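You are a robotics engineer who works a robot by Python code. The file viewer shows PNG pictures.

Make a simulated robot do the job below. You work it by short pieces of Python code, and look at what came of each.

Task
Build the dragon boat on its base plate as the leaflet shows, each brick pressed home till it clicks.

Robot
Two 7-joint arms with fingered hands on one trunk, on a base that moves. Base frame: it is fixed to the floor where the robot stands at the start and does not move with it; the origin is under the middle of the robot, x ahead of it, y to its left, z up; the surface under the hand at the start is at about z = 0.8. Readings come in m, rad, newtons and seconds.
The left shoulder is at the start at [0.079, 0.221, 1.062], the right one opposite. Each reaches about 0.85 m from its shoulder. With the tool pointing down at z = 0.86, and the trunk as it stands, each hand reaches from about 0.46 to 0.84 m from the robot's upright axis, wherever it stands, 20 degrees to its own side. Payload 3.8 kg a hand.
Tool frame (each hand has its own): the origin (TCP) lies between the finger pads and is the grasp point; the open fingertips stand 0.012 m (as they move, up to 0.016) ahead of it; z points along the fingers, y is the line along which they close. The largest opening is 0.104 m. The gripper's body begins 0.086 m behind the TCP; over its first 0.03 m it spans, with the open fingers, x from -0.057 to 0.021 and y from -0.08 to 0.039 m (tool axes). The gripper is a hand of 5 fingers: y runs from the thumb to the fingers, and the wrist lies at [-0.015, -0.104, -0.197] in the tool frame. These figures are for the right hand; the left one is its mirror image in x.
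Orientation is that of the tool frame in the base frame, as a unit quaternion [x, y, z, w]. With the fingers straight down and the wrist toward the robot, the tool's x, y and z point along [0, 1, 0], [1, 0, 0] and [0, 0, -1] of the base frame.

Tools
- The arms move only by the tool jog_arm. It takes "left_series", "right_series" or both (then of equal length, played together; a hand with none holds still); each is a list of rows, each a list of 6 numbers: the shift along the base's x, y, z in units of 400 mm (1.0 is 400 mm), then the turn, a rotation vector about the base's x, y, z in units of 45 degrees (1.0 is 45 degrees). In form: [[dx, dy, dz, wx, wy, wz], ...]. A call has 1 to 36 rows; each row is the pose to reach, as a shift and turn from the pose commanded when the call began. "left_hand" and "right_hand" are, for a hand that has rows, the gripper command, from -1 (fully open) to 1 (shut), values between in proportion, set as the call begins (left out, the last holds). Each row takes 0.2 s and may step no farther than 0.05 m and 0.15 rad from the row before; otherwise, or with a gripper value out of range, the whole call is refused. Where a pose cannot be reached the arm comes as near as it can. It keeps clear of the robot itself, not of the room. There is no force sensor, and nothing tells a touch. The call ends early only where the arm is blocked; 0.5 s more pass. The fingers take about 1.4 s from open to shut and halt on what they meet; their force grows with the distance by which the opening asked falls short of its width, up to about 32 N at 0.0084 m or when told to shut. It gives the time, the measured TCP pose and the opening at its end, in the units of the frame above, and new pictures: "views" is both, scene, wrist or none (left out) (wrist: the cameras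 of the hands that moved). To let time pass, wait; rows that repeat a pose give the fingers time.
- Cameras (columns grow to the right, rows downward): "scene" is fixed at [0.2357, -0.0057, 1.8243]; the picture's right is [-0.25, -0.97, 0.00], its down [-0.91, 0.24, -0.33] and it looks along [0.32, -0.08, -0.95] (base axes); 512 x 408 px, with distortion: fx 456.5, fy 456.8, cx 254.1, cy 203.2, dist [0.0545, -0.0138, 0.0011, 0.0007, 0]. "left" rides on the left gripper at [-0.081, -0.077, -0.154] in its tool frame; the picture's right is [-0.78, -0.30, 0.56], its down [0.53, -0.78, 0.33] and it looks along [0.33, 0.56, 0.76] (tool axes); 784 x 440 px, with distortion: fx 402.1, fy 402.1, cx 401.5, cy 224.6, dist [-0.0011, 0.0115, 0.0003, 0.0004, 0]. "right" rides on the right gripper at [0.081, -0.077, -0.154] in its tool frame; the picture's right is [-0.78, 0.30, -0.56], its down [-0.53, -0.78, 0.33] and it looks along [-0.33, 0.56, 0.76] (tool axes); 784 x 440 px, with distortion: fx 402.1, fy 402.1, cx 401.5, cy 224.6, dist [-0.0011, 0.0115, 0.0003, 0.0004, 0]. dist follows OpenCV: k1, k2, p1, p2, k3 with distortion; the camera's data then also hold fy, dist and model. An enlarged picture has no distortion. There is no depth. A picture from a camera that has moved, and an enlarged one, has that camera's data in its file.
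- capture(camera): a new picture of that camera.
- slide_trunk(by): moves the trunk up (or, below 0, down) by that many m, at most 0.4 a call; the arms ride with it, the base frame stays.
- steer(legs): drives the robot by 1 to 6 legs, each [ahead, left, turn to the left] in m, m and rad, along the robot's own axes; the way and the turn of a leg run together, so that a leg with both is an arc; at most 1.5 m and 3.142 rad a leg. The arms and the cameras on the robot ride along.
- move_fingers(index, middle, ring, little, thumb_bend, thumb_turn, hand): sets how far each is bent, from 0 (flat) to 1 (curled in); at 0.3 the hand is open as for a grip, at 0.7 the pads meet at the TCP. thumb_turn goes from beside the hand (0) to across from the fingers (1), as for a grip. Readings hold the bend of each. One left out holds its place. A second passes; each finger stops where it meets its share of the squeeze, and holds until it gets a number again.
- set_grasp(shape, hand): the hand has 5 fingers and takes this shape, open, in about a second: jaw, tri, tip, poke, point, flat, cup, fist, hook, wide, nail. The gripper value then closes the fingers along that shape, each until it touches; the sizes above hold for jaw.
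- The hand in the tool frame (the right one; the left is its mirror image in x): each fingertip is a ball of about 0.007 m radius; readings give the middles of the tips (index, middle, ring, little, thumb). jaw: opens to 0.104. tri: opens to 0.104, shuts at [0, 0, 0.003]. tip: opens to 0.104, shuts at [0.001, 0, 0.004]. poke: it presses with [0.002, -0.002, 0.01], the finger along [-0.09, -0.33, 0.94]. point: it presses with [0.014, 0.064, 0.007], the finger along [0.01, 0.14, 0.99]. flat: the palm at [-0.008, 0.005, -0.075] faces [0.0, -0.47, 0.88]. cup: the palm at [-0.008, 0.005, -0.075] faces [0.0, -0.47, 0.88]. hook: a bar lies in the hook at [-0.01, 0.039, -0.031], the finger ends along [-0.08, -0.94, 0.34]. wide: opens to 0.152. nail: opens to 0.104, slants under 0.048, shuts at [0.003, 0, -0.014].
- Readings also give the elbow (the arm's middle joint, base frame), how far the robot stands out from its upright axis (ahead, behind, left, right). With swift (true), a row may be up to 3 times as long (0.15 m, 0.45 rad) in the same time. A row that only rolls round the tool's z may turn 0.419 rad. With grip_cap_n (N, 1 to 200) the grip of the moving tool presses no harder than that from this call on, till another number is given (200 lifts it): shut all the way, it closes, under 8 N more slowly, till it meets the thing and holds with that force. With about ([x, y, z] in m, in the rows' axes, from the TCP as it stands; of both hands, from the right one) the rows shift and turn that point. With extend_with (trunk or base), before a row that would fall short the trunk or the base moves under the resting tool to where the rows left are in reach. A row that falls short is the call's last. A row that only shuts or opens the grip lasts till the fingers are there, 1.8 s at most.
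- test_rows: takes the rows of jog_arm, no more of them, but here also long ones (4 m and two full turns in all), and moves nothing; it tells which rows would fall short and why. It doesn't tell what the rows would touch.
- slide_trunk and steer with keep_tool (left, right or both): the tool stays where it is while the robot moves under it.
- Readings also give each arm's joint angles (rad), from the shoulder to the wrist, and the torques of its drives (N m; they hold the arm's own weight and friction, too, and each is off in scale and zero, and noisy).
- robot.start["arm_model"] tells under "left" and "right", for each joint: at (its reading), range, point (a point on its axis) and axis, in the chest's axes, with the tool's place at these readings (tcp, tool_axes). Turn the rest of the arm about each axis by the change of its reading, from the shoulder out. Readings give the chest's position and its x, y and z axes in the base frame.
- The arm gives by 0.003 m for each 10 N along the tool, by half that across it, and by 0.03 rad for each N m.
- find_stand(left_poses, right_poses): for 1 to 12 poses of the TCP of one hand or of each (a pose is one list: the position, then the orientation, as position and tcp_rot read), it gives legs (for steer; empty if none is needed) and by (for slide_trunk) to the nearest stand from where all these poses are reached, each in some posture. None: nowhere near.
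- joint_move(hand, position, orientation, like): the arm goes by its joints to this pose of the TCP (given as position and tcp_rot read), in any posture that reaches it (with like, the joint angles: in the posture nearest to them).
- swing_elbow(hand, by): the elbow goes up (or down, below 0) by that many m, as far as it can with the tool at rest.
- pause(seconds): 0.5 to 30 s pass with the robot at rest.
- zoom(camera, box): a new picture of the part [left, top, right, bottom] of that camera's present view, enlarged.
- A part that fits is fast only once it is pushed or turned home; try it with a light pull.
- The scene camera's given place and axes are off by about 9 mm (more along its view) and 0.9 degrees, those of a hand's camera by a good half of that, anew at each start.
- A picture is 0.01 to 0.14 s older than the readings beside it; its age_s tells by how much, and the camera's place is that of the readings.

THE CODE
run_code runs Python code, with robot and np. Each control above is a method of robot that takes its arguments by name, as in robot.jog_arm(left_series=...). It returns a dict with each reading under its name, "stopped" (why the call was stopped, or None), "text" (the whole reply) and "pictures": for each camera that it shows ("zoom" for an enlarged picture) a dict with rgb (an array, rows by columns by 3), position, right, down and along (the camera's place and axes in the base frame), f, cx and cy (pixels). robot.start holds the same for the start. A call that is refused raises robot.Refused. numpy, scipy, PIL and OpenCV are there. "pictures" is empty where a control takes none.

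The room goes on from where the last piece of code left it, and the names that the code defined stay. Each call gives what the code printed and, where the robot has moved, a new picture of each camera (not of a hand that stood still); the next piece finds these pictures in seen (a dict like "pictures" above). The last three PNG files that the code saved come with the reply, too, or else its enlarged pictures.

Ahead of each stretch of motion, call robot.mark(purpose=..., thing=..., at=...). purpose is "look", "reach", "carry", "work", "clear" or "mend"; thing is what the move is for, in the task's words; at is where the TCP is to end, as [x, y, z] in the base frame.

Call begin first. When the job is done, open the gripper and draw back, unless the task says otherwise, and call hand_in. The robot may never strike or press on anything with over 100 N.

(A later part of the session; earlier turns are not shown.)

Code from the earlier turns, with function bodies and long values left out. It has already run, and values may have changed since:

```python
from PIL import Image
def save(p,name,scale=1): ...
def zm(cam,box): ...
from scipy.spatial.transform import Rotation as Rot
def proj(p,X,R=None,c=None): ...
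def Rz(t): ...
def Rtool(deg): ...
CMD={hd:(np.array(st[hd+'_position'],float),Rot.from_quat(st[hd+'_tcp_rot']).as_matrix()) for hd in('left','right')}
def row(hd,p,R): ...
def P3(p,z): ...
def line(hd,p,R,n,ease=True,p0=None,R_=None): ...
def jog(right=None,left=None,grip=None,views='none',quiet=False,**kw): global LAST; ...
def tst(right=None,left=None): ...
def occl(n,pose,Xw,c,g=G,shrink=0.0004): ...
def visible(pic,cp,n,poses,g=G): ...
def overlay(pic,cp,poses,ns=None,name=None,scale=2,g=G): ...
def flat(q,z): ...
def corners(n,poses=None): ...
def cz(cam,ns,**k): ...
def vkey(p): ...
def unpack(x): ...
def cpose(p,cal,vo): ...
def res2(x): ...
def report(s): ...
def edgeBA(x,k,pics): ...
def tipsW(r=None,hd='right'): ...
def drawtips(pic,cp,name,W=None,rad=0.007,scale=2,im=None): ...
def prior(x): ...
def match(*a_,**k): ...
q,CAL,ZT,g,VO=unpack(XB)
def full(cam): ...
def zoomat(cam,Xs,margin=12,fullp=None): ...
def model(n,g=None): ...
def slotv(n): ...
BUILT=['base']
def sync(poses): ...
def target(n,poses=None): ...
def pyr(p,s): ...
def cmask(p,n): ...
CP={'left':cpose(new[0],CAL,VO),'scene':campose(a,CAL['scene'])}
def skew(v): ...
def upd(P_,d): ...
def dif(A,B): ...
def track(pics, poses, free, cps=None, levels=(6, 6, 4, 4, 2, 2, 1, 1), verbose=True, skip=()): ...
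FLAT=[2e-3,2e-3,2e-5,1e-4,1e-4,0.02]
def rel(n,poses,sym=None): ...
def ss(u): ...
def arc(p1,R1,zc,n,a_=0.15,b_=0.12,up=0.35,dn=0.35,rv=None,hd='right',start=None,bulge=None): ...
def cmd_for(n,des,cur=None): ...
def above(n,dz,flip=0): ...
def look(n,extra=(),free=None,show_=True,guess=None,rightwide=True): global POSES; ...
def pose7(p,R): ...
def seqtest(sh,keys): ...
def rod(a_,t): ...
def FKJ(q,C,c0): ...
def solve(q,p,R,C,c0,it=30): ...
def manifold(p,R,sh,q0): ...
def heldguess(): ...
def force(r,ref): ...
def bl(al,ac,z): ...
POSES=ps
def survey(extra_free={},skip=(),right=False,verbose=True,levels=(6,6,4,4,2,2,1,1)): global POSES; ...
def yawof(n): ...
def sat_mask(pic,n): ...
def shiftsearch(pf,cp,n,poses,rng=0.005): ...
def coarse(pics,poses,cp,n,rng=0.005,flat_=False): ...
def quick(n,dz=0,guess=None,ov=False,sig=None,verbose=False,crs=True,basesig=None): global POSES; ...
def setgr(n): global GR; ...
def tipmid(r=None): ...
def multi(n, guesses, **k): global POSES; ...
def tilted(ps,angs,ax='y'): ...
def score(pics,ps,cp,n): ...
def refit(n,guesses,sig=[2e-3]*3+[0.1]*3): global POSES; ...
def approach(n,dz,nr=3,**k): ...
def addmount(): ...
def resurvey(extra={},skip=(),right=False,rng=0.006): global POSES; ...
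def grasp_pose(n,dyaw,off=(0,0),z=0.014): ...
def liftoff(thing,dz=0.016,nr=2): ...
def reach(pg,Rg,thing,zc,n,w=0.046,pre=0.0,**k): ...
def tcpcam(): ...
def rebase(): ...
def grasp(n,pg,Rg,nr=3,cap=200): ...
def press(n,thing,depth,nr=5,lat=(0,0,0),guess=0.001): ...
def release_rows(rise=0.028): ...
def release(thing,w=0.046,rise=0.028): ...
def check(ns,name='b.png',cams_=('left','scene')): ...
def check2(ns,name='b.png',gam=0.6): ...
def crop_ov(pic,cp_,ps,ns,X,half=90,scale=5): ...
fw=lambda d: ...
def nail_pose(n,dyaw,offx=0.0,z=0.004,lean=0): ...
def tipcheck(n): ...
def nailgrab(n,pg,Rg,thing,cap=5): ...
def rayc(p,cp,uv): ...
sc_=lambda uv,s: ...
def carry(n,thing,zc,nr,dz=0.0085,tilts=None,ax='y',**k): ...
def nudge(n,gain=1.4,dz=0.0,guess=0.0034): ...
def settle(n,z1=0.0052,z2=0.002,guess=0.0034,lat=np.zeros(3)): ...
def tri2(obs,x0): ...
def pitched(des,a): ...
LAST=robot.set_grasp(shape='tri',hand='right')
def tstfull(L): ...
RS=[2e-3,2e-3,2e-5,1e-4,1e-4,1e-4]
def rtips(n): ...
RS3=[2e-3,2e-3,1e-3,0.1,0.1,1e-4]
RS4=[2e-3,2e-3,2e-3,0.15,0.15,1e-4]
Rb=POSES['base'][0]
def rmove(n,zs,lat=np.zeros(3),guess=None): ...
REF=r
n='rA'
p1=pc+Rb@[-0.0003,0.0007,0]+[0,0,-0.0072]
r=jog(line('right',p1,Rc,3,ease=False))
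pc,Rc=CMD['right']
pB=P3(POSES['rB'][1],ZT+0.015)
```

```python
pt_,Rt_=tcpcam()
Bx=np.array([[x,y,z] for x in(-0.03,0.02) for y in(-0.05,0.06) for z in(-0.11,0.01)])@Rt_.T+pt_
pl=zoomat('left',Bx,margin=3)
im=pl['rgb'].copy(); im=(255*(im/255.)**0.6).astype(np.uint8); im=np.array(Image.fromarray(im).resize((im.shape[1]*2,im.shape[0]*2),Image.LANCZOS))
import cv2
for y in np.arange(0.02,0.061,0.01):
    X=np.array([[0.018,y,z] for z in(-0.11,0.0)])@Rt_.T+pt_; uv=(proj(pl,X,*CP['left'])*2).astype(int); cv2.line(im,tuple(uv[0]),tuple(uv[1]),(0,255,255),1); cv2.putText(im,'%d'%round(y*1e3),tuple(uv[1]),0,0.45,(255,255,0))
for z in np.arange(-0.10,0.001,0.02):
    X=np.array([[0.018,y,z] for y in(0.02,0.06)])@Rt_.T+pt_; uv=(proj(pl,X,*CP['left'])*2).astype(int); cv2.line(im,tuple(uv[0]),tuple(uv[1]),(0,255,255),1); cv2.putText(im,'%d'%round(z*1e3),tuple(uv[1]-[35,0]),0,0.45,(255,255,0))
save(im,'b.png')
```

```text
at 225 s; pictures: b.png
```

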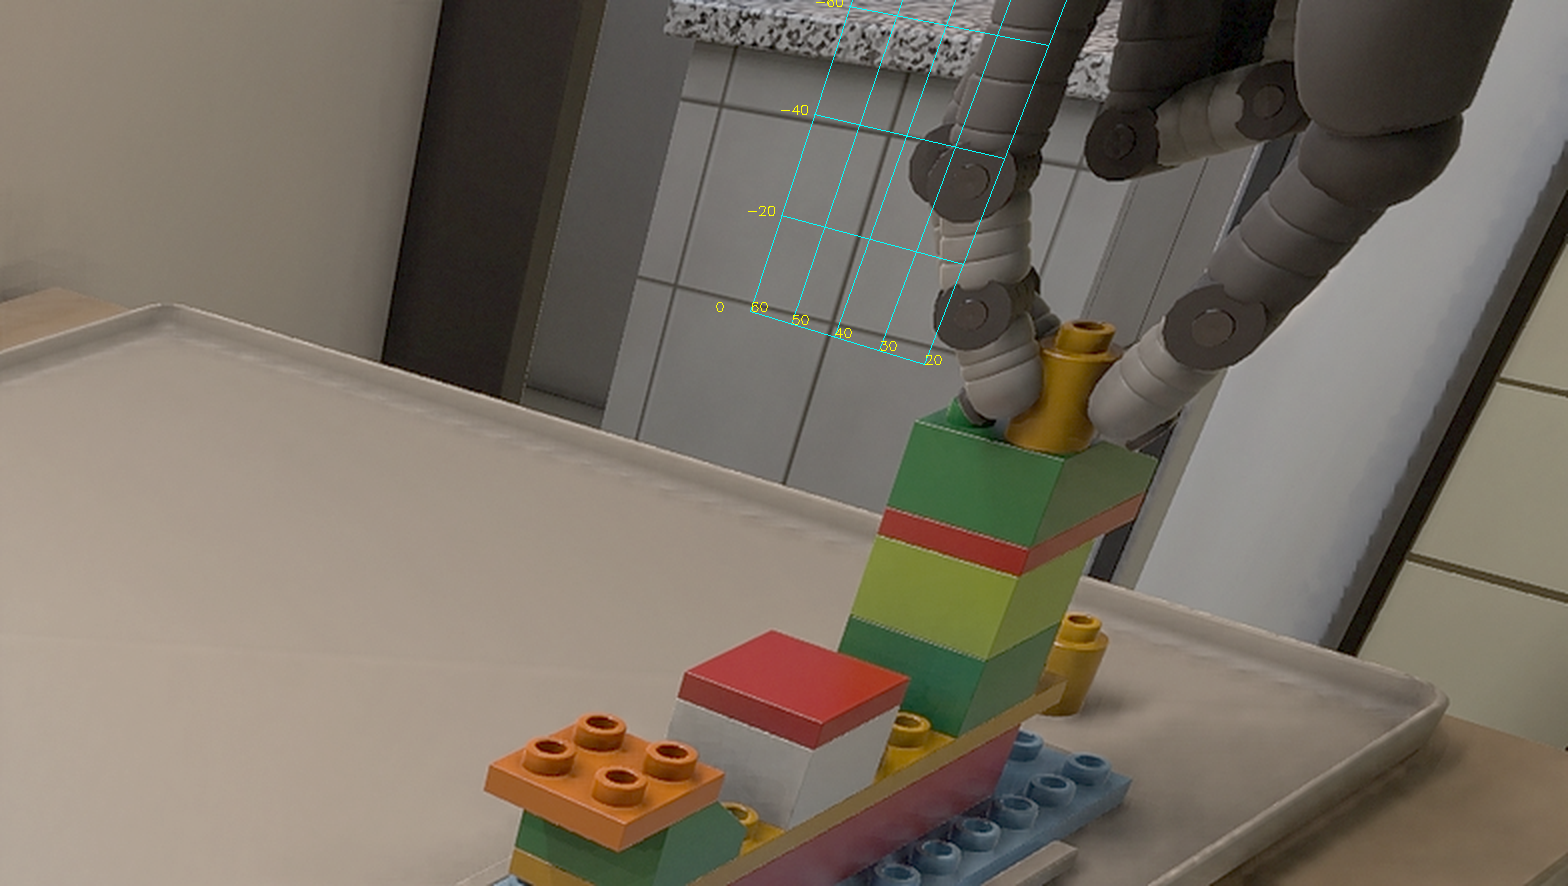

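```python
r=release('round brick',0.024,0.031)
fl=full('left'); fr_=full('right')
pics=[zoomat('right',corners('rB'),margin=50,fullp=fr_),zoomat('left',corners('rB'),margin=20,fullp=fl),zoomat('left',corners('base'),margin=5,fullp=fl)]
p=zm('right',[0,100,600,440]); p['cam']='right'; pics.append(p)
ps,cp=track(pics,POSES,{'base':FLAT},verbose=False,skip=('rB',),levels=(6,6,4,2,1))
ps['rB']=coarse(pics[:2],ps,cp,'rB',flat_=True)
ps,cp=track(pics,ps,{'base':FLAT,'rB':RS,'rA':RS4},cps=cp,levels=(4,4,2,2,1,1)); rel('rA',ps)
POSES=ps; sync(POSES); CP.update(cp); print(POSES['rB'][1], (POSES['rB'][1]-POSES['base'][1])@POSES['base'][0])
im1=overlay(pics[1],cp['left'],ps,ns=['rB'],scale=1.2); im2=overlay(pics[0],cp['right'],ps,ns=['rB'],scale=1.2)
Image.fromarray(np.concatenate([im1,im2],0)).save('a.png')
p=zm('scene',[335,225,420,293]); save(p,'b.png',1.8)
```

```text
inliers {'r:base': '587/673', 'r:red8': '112/112', 'r:yel': '302/336', 'r:green': '78/81', 'r:lime': '91/93', 'r:red3': '79/86', 'r:slope3': '96/117', 'r:rA': '61/77', 'r:rB': '74/94', 'l:base': '717/778', 'l:red8': '135/143', 'l:yel': '246/269', 'l:white': '17/34', 'l:tile': '103/103', 'l:green': '51/64', 'l:lime': '50/55', 'l:red3': '41/56', 'l:slope3': '12/30', 'l:rB': '47/52', 'l:slope2': '31/39', 'l:orange': '147/152', 'r:slope2': '42/52', 'r:white': '22/23', 'r:orange': '133/162', 'r:tile': '52/54'}
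   left moved mm [ 0.18 -0.29 -0.13] deg [-0.03 -0.04  0.02] sd [0.41 0.39 0.2 ] [0.02 0.03 0.05]
   right moved mm [-0.35  0.58 -0.4 ] deg [ 0.08 -0.08  0.01] sd [0.44 0.41 0.11] [0.04 0.03 0.05]
   base moved mm [ 0.03 -0.07  0.  ] deg [-0.    0.    0.01] sd [0.46 0.4  0.02] [0.01 0.01 0.05]
   rB moved mm [ 0.18 -0.37 -0.  ] deg [-0. -0.  0.] sd [0.52 0.42 0.02] [0.01 0.01 0.01]
   rA moved mm [-0.25  0.36  0.72] deg [-1.34  1.15 -0.  ] sd [0.54 0.71 1.12] [0.69 0.5  0.01]
rA vs slot (along,across,up) mm [-0.29 -0.44  0.72] roll,pitch,yaw deg [-0.55 -1.68 -0.01]
[ 0.3827 -0.3251  0.8053] [ 0.1312  0.005  -0.    ]
at 226 s; pictures: scene, right, a.png, b.png
```

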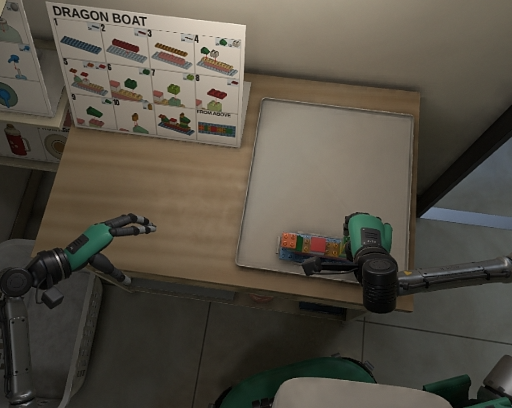

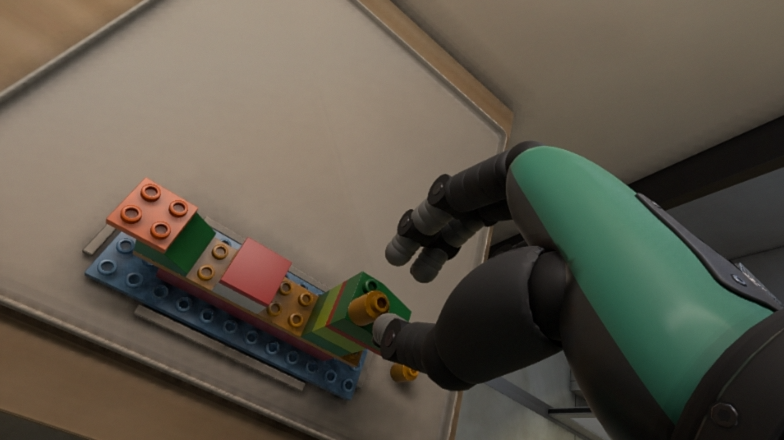

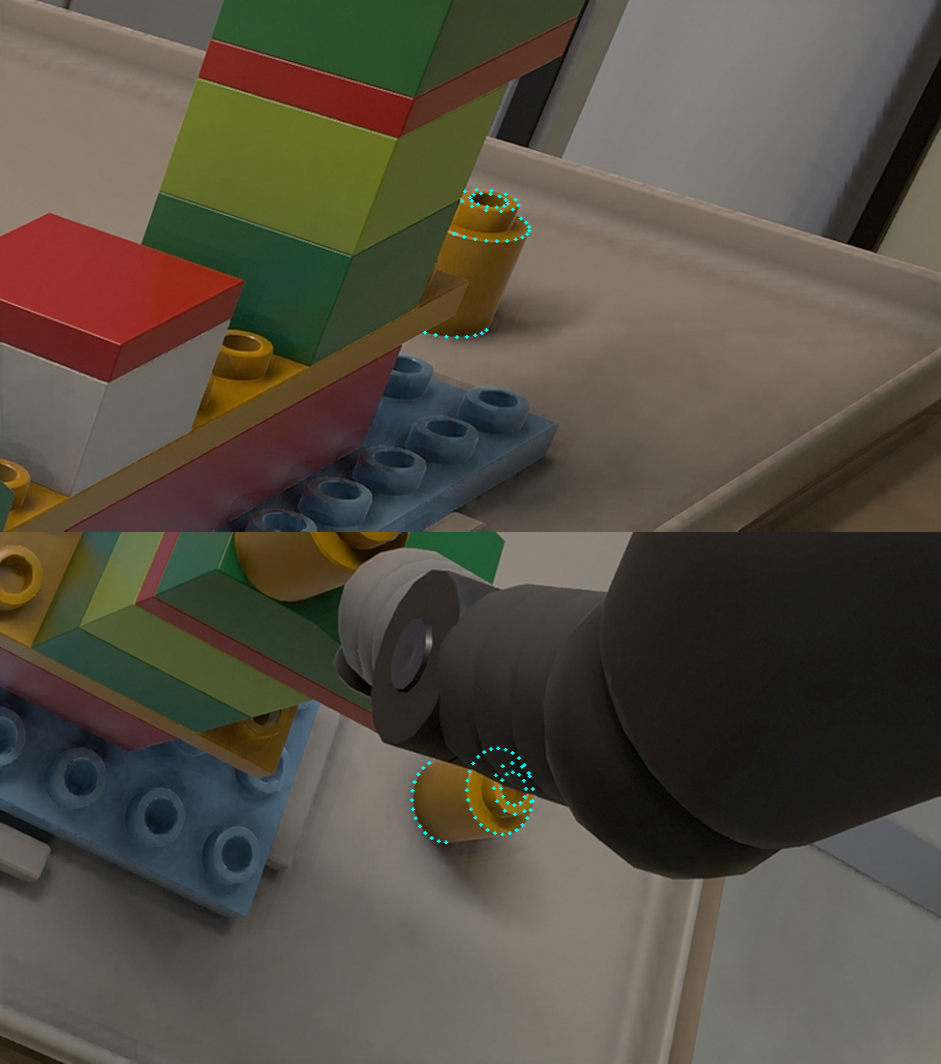

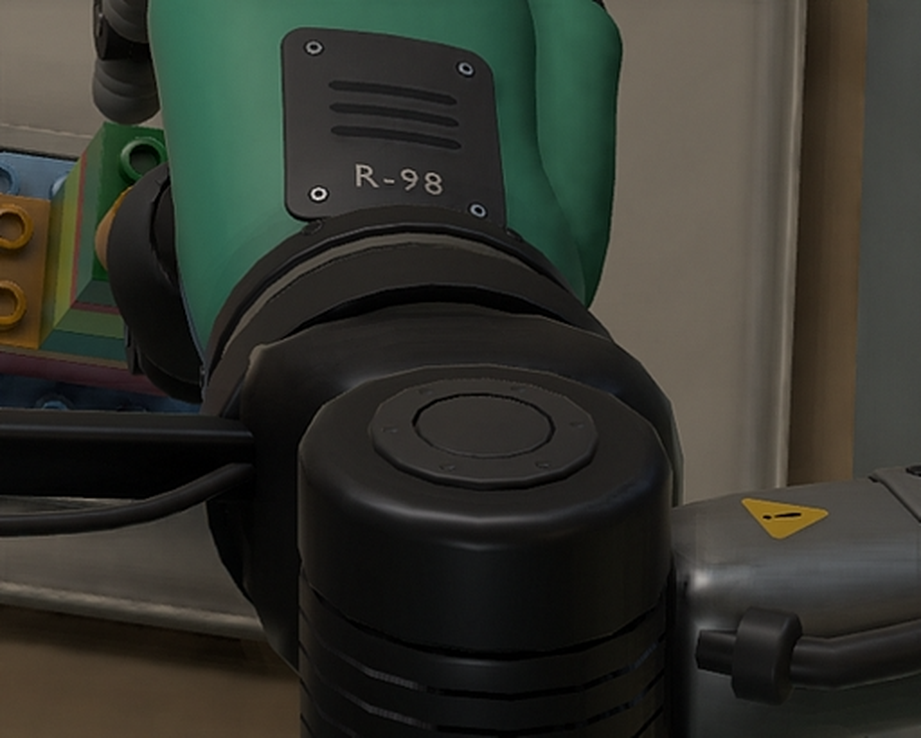

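```python
def handspheres(w):
    d=(w-0.009)/2; S=[]
    def seg(a,b,ra,rb,k=5):
        for u in np.linspace(0,1,k): S.append((np.array(a)*(1-u)+np.array(b)*u,ra*(1-u)+rb*u))
    for x,e in((0.009,0),(-0.009,0.003)):
        seg((x,0.0095+d,0.004),(x,0.016+d*0.85+e/2,-0.013),0.0073,0.009); seg((x,0.016+d*0.85+e/2,-0.013),(x,0.026+d*0.55+e,-0.036),0.009,0.0098); seg((x,0.026+d*0.55+e,-0.036),(x,0.026+e,-0.08),0.0098,0.012)
        S.append((np.array((x,0.0165+d,0.009)),0.003))
    for x in(-0.027,-0.045): seg((x,0.03,-0.08),(x,0.02,-0.036),0.011,0.0095); seg((x,0.02,-0.036),(x,-0.007,-0.055),0.0095,0.008)
    seg((0,-0.0127-d,0.002),(0,-0.026-d*0.8,-0.016),0.0075,0.0095); seg((0,-0.026-d*0.8,-0.016),(0,-0.042-d*0.4,-0.055),0.0095,0.014); seg((0,-0.042-d*0.4,-0.055),(0,-0.055,-0.09),0.018,0.022)
    S.append((np.array((0,-0.02-d,0.007)),0.003))
    for x in(-0.04,-0.015,0.004): seg((x,0.022,-0.103),(x,-0.05,-0.103),0.017,0.017)
    return np.array([s[0] for s in S]),np.array([s[1] for s in S])
def sdf_boat(X,rounds=('rA',)):
    R,t=POSES['base']; Y=(X-t)@R; ds=[]
    def box(lo,hi): 
        c_=(np.array(lo)+hi)/2; h=(np.array(hi)-lo)/2; q=abs(Y-c_)-h; return np.linalg.norm(np.maximum(q,0),axis=1)+np.minimum(q.max(1),0)
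    ds.append(box((-0.096,-0.032,0),(0.096,0.032,0.0064))); ds.append(box((-0.0925,-0.0285,0),(0.0925,0.0285,0.0106))); ds.append(box((0.096,-0.022,0),(0.104,0.022,0.0045)))
    ds.append(box((-0.08,-0.016,0.0256),(0.08,0.016,0.0362))); ds.append(box((0.032,-0.016,0),(0.064,0.016,0.0704)))
    ds.append(box((-0.096,-0.016,0),(0.0,0.016,0.062)))
    for k in range(8): ds.append(box((0.032,-0.016,0.0704),(0.048+0.004*(k+1),0.016,0.096-k*0.0125/8)))
    ds.append(box((0.0355,0.0035,0.09),(0.0445,0.0125,0.1002)))
    for m in rounds:
        c_=(POSES[m][1]-t)@R
        for rr,hh in((0.0078,0.0192),(0.0046,0.0234)):
            q=np.c_[np.linalg.norm(Y[:,:2]-c_[:2],axis=1)-rr,abs(Y[:,2]-c_[2]-hh/2)-hh/2]; ds.append(np.linalg.norm(np.maximum(q,0),axis=1)+np.minimum(q.max(1),0))
    return np.min(ds,0)
def clear(L,w,rounds=('rA',),extra=None):
    C,Rr=handspheres(w)
    if extra is not None: C=np.r_[C,extra[0]]; Rr=np.r_[Rr,extra[1]]
    out=[]
    for p,R in L:
        d=sdf_boat(C@R.T+p,rounds)-Rr; out.append((round(d.min()*1e3,1),int(d.argmin())))
    return out
PSI=46; RL=Rtool(PSI)@Rot.from_euler('x',-5,degrees=True).as_matrix()
print('wrist',(RL@[0,0,-0.197]).round(3),'finger tip',(RL@[0,0.01,0]).round(4))
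pgB=P3(POSES['rB'][1],ZT+0.0158)+Rtool(PSI)@[0,-0.0013,0]
pre=pgB+[0,0,0.018]
def pathB(n=14):
    p0,R_=CMD['right']; rv=Rot.from_matrix(RL@R_.T).as_rotvec(); out=[]; Rb=POSES['base'][0]
    for k in range(1,n+1):
        u=k/n; v=np.clip(u/0.72,0,1); s=0.45*v+0.55*ss(v); vr=np.clip(u/0.8,0,1); sr=0.6*vr+0.4*ss(vr)
        p=p0+(pre-p0)*s+Rb@[0,0.016,0]*4*s*(1-s)+Rb@[0.006,0,0]*np.sin(np.pi*np.clip((u-0.4)/0.6,0,1))
        p[2]=p0[2]+(pre[2]-p0[2])*ss((u-0.3)/0.7)
        out.append((p,Rot.from_rotvec(rv*sr).as_matrix()@R_))
    return out
L=pathB(); print(np.array([l[0] for l in L]).round(3)); print(clear(L+[(pgB+[0,0,0.009],RL),(pgB,RL)],0.024,('rA','rB'))); print(clear([(pgB,RL)],0.024)); tst(L+[(pgB,RL)])
```

```text
wrist [-0.012 -0.012  0.196] finger tip [0.0069 0.0072 0.0009]
[[ 0.407 -0.241  0.945]
 [ 0.409 -0.25   0.945]
 [ 0.411 -0.262  0.945]
 [ 0.41  -0.274  0.945]
 [ 0.408 -0.286  0.943]
 [ 0.404 -0.298  0.936]
 [ 0.398 -0.309  0.924]
 [ 0.391 -0.319  0.91 ]
 [ 0.385 -0.327  0.894]
 [ 0.38  -0.331  0.878]
 [ 0.38  -0.331  0.863]
 [ 0.38  -0.33   0.851]
 [ 0.381 -0.328  0.842]
 [ 0.382 -0.326  0.839]]
[(np.float64(14.3), 52), (np.float64(15.0), 52), (np.float64(21.4), 52), (np.float64(28.7), 0), (np.float64(33.2), 0), (np.float64(33.1), 0), (np.float64(25.9), 15), (np.float64(18.9), 15), (np.float64(23.3), 15), (np.float64(25.6), 6), (np.float64(21.7), 8), (np.float64(14.4), 0), (np.float64(8.7), 0), (np.float64(8.6), 16), (np.float64(3.7), 16), (np.float64(1.9), 15)]
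[(np.float64(1.9), 15)]
every row is in reach
at 226 s; pictures: scene
```

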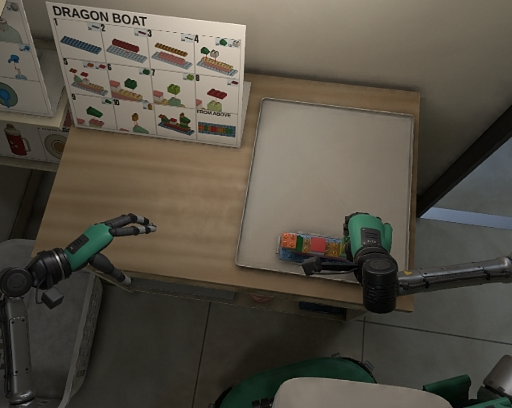

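```python
robot.mark(purpose='reach',thing='second round brick',at=list(map(float,pgB)))
r=jog(L); REF=r
POSES['rB']=(Rz(np.radians(PSI-90)),POSES['rB'][1])
def quickB(n,guess,sig,scene=False,crs=True):
    global POSES
    C_=corners(n,{n:guess}); fr=full('right'); fl=full('left')
    pics=[zoomat('right',C_,margin=35,fullp=fr),zoomat('left',C_,margin=12,fullp=fl),zoomat('left',corners('base'),margin=5,fullp=fl),zoomat('right',np.r_[corners('base'),corners('slope3')],margin=5,fullp=fr)]
    POSES[n]=guess
    ps,cp=track(pics,POSES,{'base':FLAT},verbose=False,skip=(n,),levels=(6,6,6,4,4,2,1))
    if crs: ps[n]=coarse(pics[:2],ps,cp,n,rng=0.003)
    ps,cp=track(pics,ps,{n:sig,'base':FLAT},cps=cp,verbose=True,levels=(4,4,2,2,1,1))
    POSES=ps; CP.update(cp); globals()['LP']=pics
    im1=overlay(pics[1],cp['left'],ps,ns=[n,'rA'],scale=1.2); im2=overlay(pics[0],cp['right'],ps,ns=[n,'rA'],scale=1.2)
    Image.fromarray(np.concatenate([im1,im2],0)).save('a.png')
    R,t=ps['base']; print('base',t,np.degrees(np.arctan2(R[1,0],R[0,0])).round(2),'|',n,ps[n][1],'axis lean (along,across) deg',np.degrees(ps[n][0][:,2]@R)[:2].round(2),'vs slot mm',((ps[n][1]-target(n)[1])@R*1e3).round(2))
    rtips(n)
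quickB('rB',POSES['rB'],RS,crs=False)
```

```text
t 229.8 stopped None pos [ 0.381  -0.3267  0.8406] err mm [-0.8 -0.7  1.5] rot err deg [-0.1   0.2   0.17] gap 0.0243
   q [1.77, 1.735, -1.646, 2.381, 1.639, -0.761, -0.225] tau [4.01, 0.73, 7.28, 0.01, 0.21, 0.64, -0.14] chest [0.0089, -0.0831, 1.0704]
   tips [[0.0095, 0.0177, 0.0042], [-0.0088, 0.0187, 0.0037], [-0.0255, -0.0067, -0.0564], [-0.0362, -0.0089, -0.0619], [-0.0002, -0.0204, 0.0033]] bend [0.61, 0.61, 0.95, 0.96, 0.61, 1.0]
inliers {'r:base': '492/561', 'r:rB': '38/62', 'l:base': '744/781', 'l:red8': '143/143', 'l:yel': '244/273', 'l:slope2': '39/44', 'l:white': '13/27', 'l:tile': '106/107', 'l:green': '48/66', 'l:lime': '47/55', 'l:red3': '42/56', 'l:slope3': '9/28', 'l:rB': '32/38', 'l:orange': '151/152', 'r:red8': '94/94', 'r:yel': '193/206', 'r:slope2': '10/11', 'r:orange': '6/6', 'r:tile': '49/49', 'r:green': '43/45', 'r:lime': '39/39', 'r:red3': '55/56', 'r:slope3': '92/105', 'r:rA': '52/59'}
   left moved mm [-0.14  0.05 -0.4 ] deg [-0.    0.02 -0.03] sd [0.43 0.4  0.19] [0.02 0.03 0.04]
   right moved mm [ 0.36 -0.11  0.52] deg [ 0.02 -0.16  0.02] sd [0.49 0.42 0.13] [0.03 0.04 0.05]
   rB moved mm [-0.63  0.16 -0.  ] deg [ 0.  0. -0.] sd [0.49 0.41 0.02] [0.01 0.01 0.01]
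   base moved mm [-0.04 -0.    0.  ] deg [0. 0. 0.] sd [0.44 0.41 0.02] [0.01 0.01 0.05]
base [ 0.4274 -0.2014  0.8053] -112.43 | rB [ 0.382  -0.3249  0.8053] axis lean (along,across) deg [-0.   -0.01] vs slot mm [ 91.52  -2.77 -96.02]
tips in part frame mm
 [[ -9.7  16.6  32.3]
 [  8.6  17.6  32.9]
 [  0.1 -21.4  29.9]]
(56, 93)
at 230 s; pictures: scene, right, a.png
```

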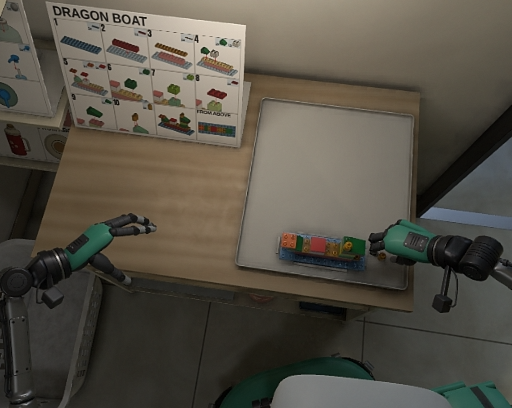

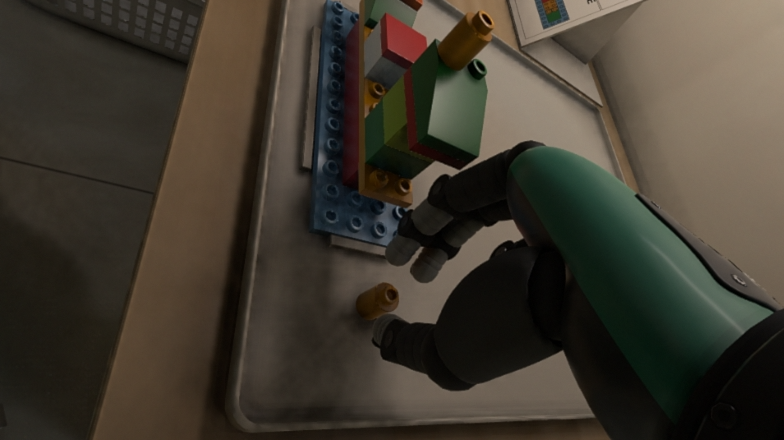

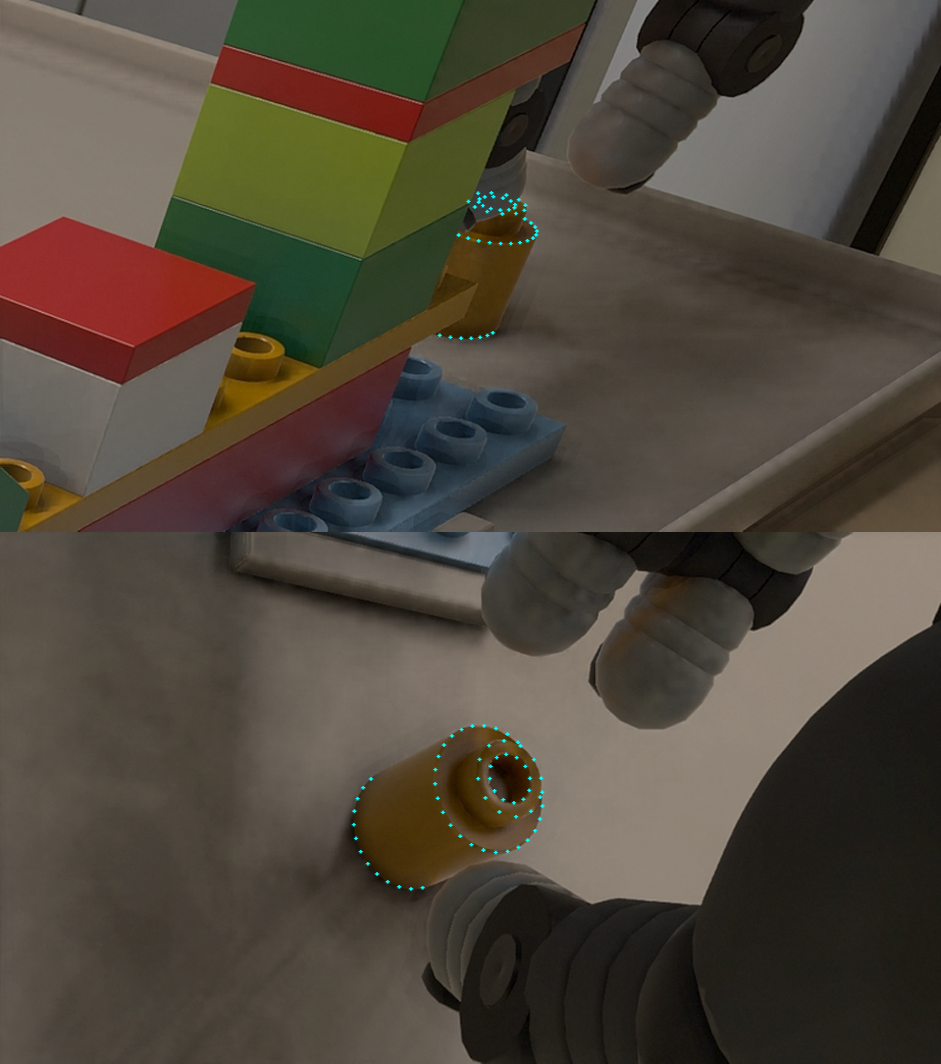

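```python
pgB=CMD['right'][0]+[0,0,-0.018]+Rtool(PSI)@[-0.0003,0.0004,0]
r=jog(line('right',pgB,RL,3)); force(r,REF)
quickB('rB',POSES['rB'],RS,crs=False)
```

```text
t 230.7 stopped None pos [ 0.3836 -0.3272  0.8224] err mm [ 1.4 -1.3  1.3] rot err deg [0.   0.16 0.17] gap 0.0243
   q [1.733, 1.721, -1.672, 2.365, 1.604, -0.712, -0.232] tau [4.29, 0.78, 7.21, 0.42, 0.04, 0.66, -0.09] chest [0.0089, -0.0831, 1.0704]
   tips [[0.0095, 0.0177, 0.0042], [-0.0088, 0.0187, 0.0037], [-0.0255, -0.0067, -0.0564], [-0.0362, -0.0089, -0.0619], [-0.0002, -0.0204, 0.0033]] bend [0.61, 0.61, 0.95, 0.96, 0.61, 1.0]
force by hand N [ 0.1  0.1 -0.1]
inliers {'r:base': '436/505', 'r:rB': '56/70', 'l:base': '726/777', 'l:red8': '141/143', 'l:yel': '244/270', 'l:white': '37/52', 'l:tile': '102/102', 'l:green': '50/65', 'l:lime': '48/55', 'l:red3': '40/56', 'l:slope3': '10/30', 'l:rB': '26/41', 'l:slope2': '32/39', 'l:orange': '147/152', 'r:red8': '89/92', 'r:yel': '181/192', 'r:white': '25/26', 'r:tile': '36/37', 'r:green': '44/45', 'r:lime': '39/39', 'r:red3': '54/56', 'r:slope3': '90/107', 'r:rA': '20/22'}
   left moved mm [ 0.02 -0.48  0.08] deg [-0.   -0.02 -0.  ] sd [0.43 0.4  0.2 ] [0.02 0.03 0.04]
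   right moved mm [-0.03  1.    1.39] deg [ 0.04 -0.11  0.09] sd [0.49 0.42 0.14] [0.04 0.05 0.05]
   rB moved mm [-0.06 -0.57 -0.  ] deg [ 0. -0. -0.] sd [0.49 0.41 0.02] [0.01 0.01 0.01]
   base moved mm [-0.07  0.    0.  ] deg [-0.  0.  0.] sd [0.44 0.41 0.02] [0.01 0.01 0.05]
base [ 0.4275 -0.202   0.8053] -112.44 | rB [ 0.382  -0.3255  0.8053] axis lean (along,across) deg [-0.   -0.01] vs slot mm [ 91.57  -2.97 -96.02]
tips in part frame mm
 [[ -7.8  17.6  16.4]
 [ 10.5  18.6  17. ]
 [  2.  -20.4  13.9]]
(57, 95)
at 231 s; pictures: scene, right, a.png
```

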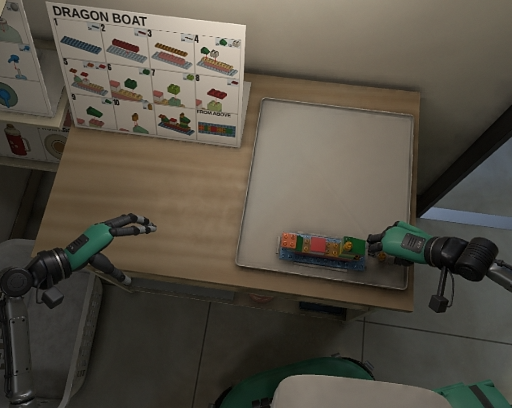

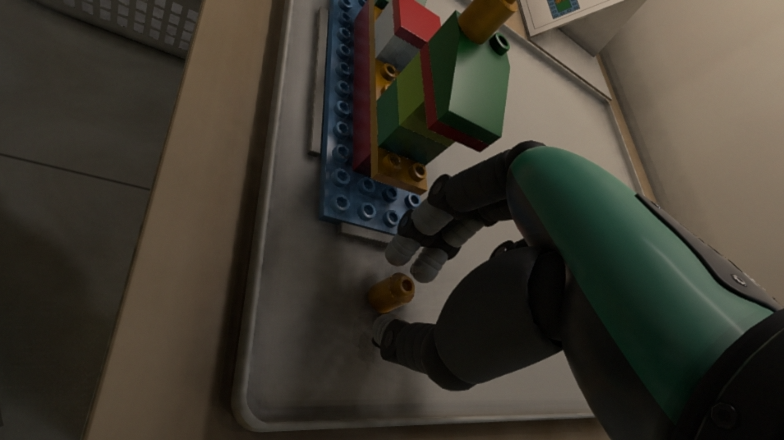

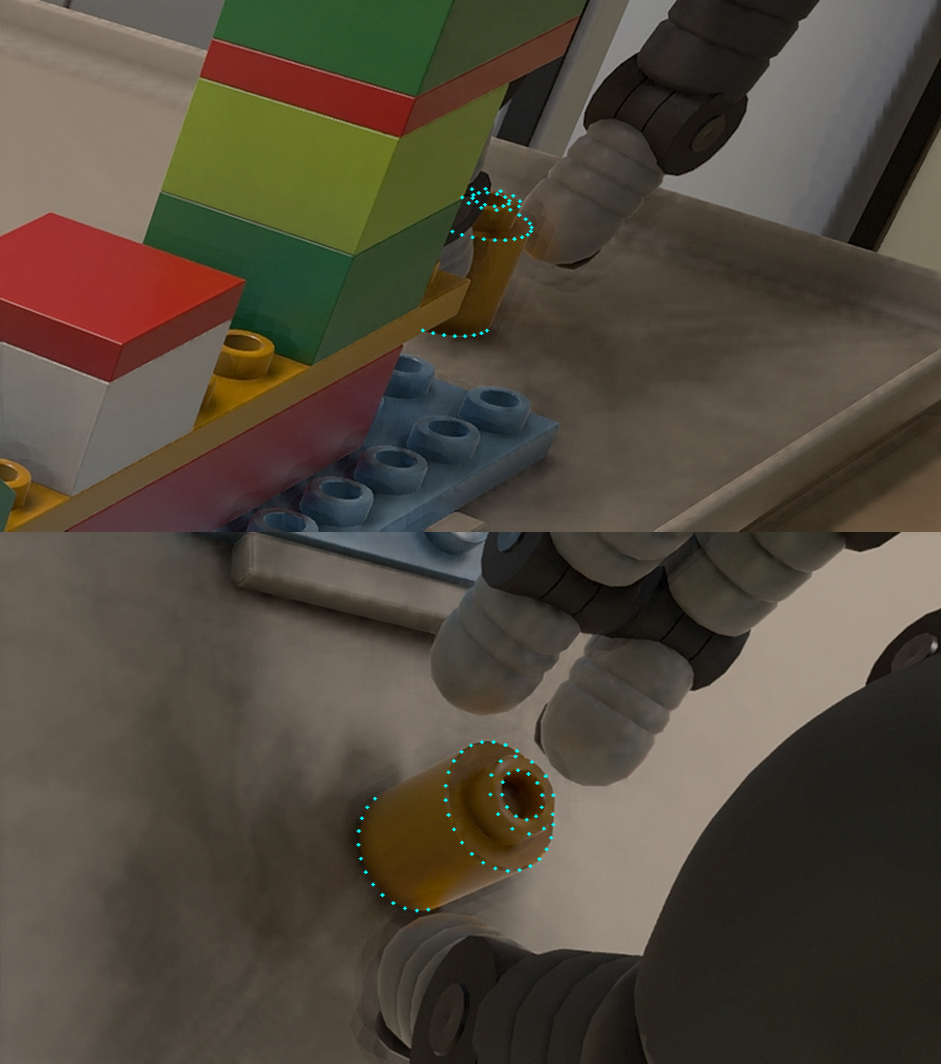

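```python
pgB=CMD['right'][0]+[0,0,-0.0035]+Rtool(PSI)@[0.0018,-0.0004,0]
r=jog([(pgB,RL)],quiet=True)
r=jog([(pgB,RL)],grip=1.0,grip_cap_n=7.5); force(r,REF)
quickB('rB',POSES['rB'],RS3)
```

```text
t 232.6 stopped None pos [ 0.3803 -0.3254  0.8193] err mm [-0.4 -0.4  1.7] rot err deg [-0.1   0.2   0.17] gap 0.0084
   q [1.724, 1.726, -1.681, 2.372, 1.59, -0.7, -0.229] tau [4.23, 1.01, 7.22, 0.18, 0.17, 0.59, -0.1] chest [0.0089, -0.0832, 1.0704]
   tips [[0.0092, 0.011, 0.0033], [-0.0091, 0.0122, 0.0042], [-0.0251, -0.0069, -0.0571], [-0.0367, -0.0075, -0.0641], [0.0, -0.0123, 0.0025]] bend [0.67, 0.66, 0.96, 0.97, 0.67, 1.0]
force by hand N [-0.5 -0.3  0.5]
inliers {'r:rB': '49/70', 'l:base': '730/776', 'l:red8': '140/143', 'l:yel': '250/271', 'l:white': '46/62', 'l:tile': '104/104', 'l:green': '47/65', 'l:lime': '43/55', 'l:red3': '39/56', 'l:slope3': '10/29', 'l:rB': '13/22', 'l:slope2': '33/39', 'l:orange': '145/152', 'r:base': '412/480', 'r:red8': '92/95', 'r:yel': '177/189', 'r:tile': '31/31', 'r:green': '47/49', 'r:lime': '40/40', 'r:red3': '54/56', 'r:slope3': '93/107', 'r:rA': '13/13'}
   left moved mm [0.18 0.06 0.  ] deg [0.   0.01 0.03] sd [0.43 0.4  0.2 ] [0.02 0.03 0.04]
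   right moved mm [-0.32 -0.11  0.25] deg [ 0.06 -0.14 -0.04] sd [0.49 0.42 0.15] [0.04 0.05 0.05]
   rB moved mm [-0.29 -0.13 -0.46] deg [0.34 1.32 0.  ] sd [0.52 0.44 0.12] [0.54 0.46 0.01]
   base moved mm [ 0.04  0.01 -0.  ] deg [-0.  0.  0.] sd [0.45 0.41 0.02] [0.01 0.01 0.05]
base [ 0.428  -0.2018  0.8053] -112.41 | rB [ 0.3817 -0.3269  0.8047] axis lean (along,across) deg [-0.19  1.34] vs slot mm [ 93.24  -3.11 -96.57]
tips in part frame mm
 [[-10.8  10.9  11.5]
 [  7.5  12.2  11.1]
 [ -1.5 -12.4  10.2]]
(36, 68)
at 233 s; pictures: scene, right, a.png
```

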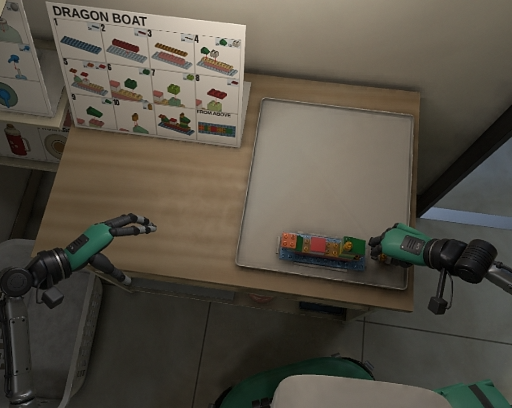

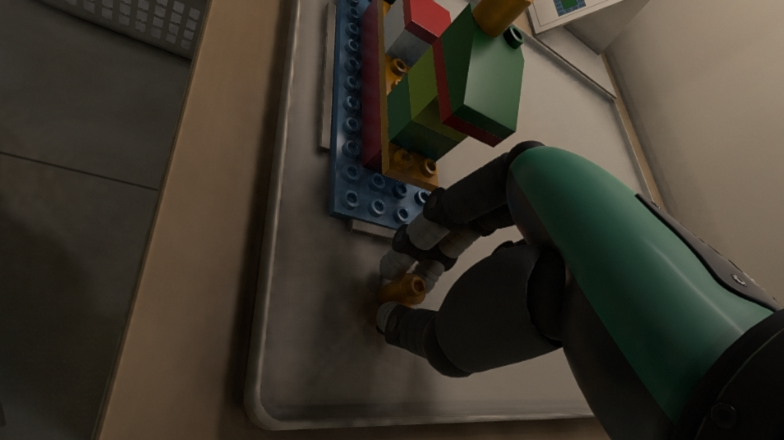

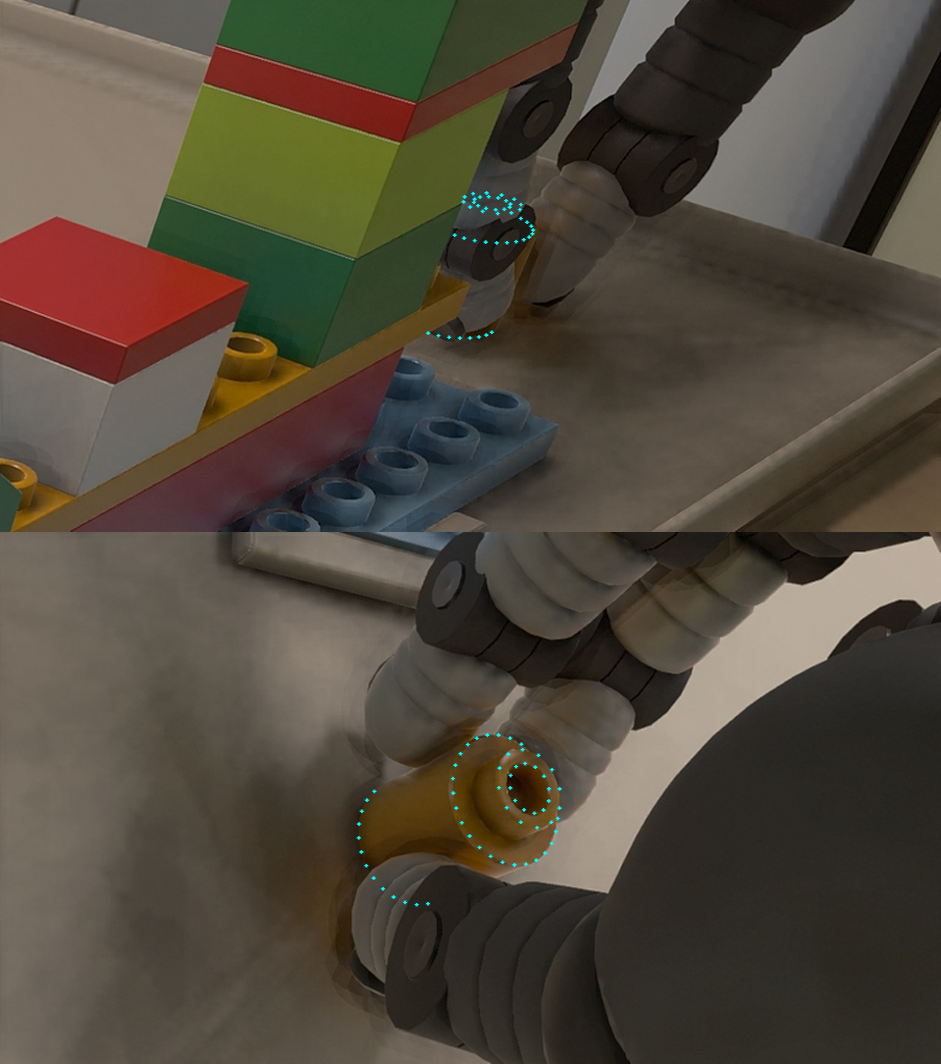

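```python
from scipy.interpolate import PchipInterpolator
Rb,tb=POSES['base']
# take the round brick as nested between the three tips
pt_,Rt_=tcpcam(); T=np.array(LAST['right_fingertips'])[[0,1,4]]@Rt_.T+pt_
cen=P3(((T[0]+T[1])/2*0.565+T[2]*0.435),ZT); print('by tips',cen,'by fit',POSES['rB'][1],(T[:,2]-ZT).round(4))
POSES['rB']=(Rz(np.radians(PSI-90)),P3((cen+POSES['rB'][1])/2,ZT))
pc,Rc=CMD['right']; offw=pc-POSES['rB'][1]
s0=(POSES['rB'][1]-tb)@Rb
W=np.array([s0,s0+[0.0005,0.0005,0.006],s0+[0.002,0.004,0.035],[0.126,0.017,0.078],[0.104,0.025,0.108],[0.072,0.025,0.116],[0.047,0.019,0.1125],[0.040,0.0135,0.1065]])
ts=np.array([0,1.2,3.2,5.6,8,10.2,12.4,14]); f=PchipInterpolator(ts,W)
L=[(tb+Rb@f(k)+offw,RL) for k in range(1,15)]
ex=(np.array([Rc.T@(POSES['rB'][1]+[0,0,z]-pc) for z in(0.0078,0.012)]),np.array([0.0078,0.0078]))
print(np.array([f(k) for k in range(1,15)]).round(3)); print(clear(L,0.009,extra=ex)); tst(L+[(L[-1][0]-[0,0,0.018],RL)])
print(clear([(tb+Rb@[0.04,0.008,z]+offw,RL) for z in(0.1,0.096)],0.009), clear([(tb+Rb@[0.04,0.008,z]+offw,RL) for z in(0.096,0.1,0.11,0.12)],0.022))
```

```text
by tips [ 0.3816 -0.325   0.8053] by fit [ 0.3817 -0.3269  0.8047] [0.011  0.0102 0.0098]
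[[0.133 0.005 0.005]
 [0.134 0.006 0.015]
 [0.134 0.008 0.032]
 [0.133 0.011 0.049]
 [0.129 0.015 0.068]
 [0.124 0.019 0.084]
 [0.115 0.023 0.098]
 [0.104 0.025 0.108]
 [0.09  0.025 0.113]
 [0.075 0.025 0.116]
 [0.061 0.024 0.115]
 [0.05  0.02  0.113]
 [0.044 0.017 0.111]
 [0.04  0.014 0.106]]
[(np.float64(7.2), 15), (np.float64(15.3), 15), (np.float64(19.5), 9), (np.float64(21.6), 8), (np.float64(23.8), 4), (np.float64(21.0), 15), (np.float64(20.8), 15), (np.float64(25.0), 15), (np.float64(24.6), 15), (np.float64(21.3), 0), (np.float64(14.1), 0), (np.float64(9.2), 0), (np.float64(7.0), 0), (np.float64(3.9), 52)]
every row is in reach
[(np.float64(-0.3), 52), (np.float64(-0.3), 52)] [(np.float64(2.5), 52), (np.float64(3.5), 52), (np.float64(4.0), 52), (np.float64(9.4), 52)]
at 233 s; pictures: scene
```

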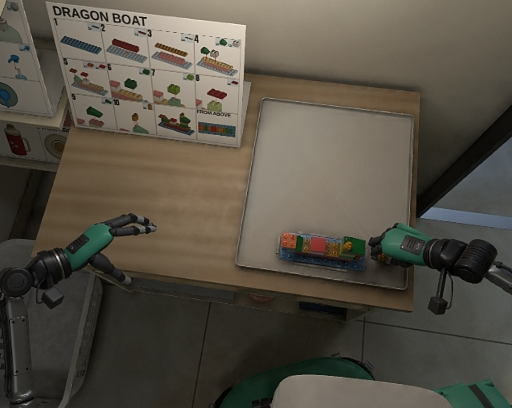

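```python
robot.mark(purpose='carry',thing='second round brick',at=list(map(float,tb+Rb@[0.04,0.008,0.096]+offw)))
r=jog(L); REF=r
g_=(POSES['rB'][0],tb+Rb@f(14))
quickB('rB',g_,RS4)
p=zm('scene',[318,222,403,290]); save(p,'b.png',1.8)
```

```text
t 235.9 stopped None pos [ 0.4238 -0.2438  0.9249] err mm [-0.5 -0.8  0.8] rot err deg [-0.03  0.06 -0.09] gap 0.0069
   q [1.836, 1.374, -1.414, 2.3, 1.587, -0.974, 0.157] tau [7.05, 0.25, 7.76, -1.11, -0.13, 0.7, -0.14] chest [0.0089, -0.0831, 1.0704]
   tips [[0.009, 0.0093, 0.0046], [-0.0091, 0.0122, 0.0042], [-0.0255, -0.0051, -0.064], [-0.0371, -0.0065, -0.07], [0.0, -0.0123, 0.0025]] bend [0.67, 0.66, 1.0, 1.0, 0.67, 1.0]
inliers {'r:base': '505/558', 'r:yel': '249/285', 'r:white': '14/18', 'r:tile': '88/103', 'r:lime': '45/49', 'r:red3': '50/59', 'r:slope3': '107/139', 'r:rA': '107/126', 'r:rB': '75/107', 'l:slope3': '45/53', 'l:rA': '41/55', 'l:rB': '16/20', 'l:base': '584/624', 'l:red8': '98/98', 'l:yel': '137/163', 'l:slope2': '34/39', 'l:white': '16/17', 'l:orange': '150/152', 'l:tile': '53/55', 'l:green': '18/19', 'r:red8': '91/91', 'r:slope2': '46/53', 'r:orange': '70/73', 'r:green': '32/32'}
   left moved mm [ 0.05  0.06 -0.01] deg [0.02 0.04 0.02] sd [0.42 0.4  0.21] [0.02 0.03 0.04]
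   right moved mm [-0.05 -0.13 -0.46] deg [-0.12  0.   -0.08] sd [0.48 0.41 0.1 ] [0.03 0.03 0.05]
   rB moved mm [-0.37  0.07 -0.25] deg [ 0.49  2.16 -0.  ] sd [0.49 0.43 0.08] [0.49 0.45 0.01]
   base moved mm [ 0.02 -0.01  0.  ] deg [ 0. -0.  0.] sd [0.45 0.41 0.02] [0.01 0.01 0.05]
base [ 0.4279 -0.2015  0.8053] -112.4 | rB [ 0.4255 -0.2433  0.9117] axis lean (along,across) deg [-0.37  2.17] vs slot mm [-0.43  5.62 10.41]
tips in part frame mm
 [[-10.    8.8   9.6]
 [  8.1  11.7  10.9]
 [ -1.  -12.9   9.8]]
(43, 74)
at 236 s; pictures: scene, right, a.png, b.png
```

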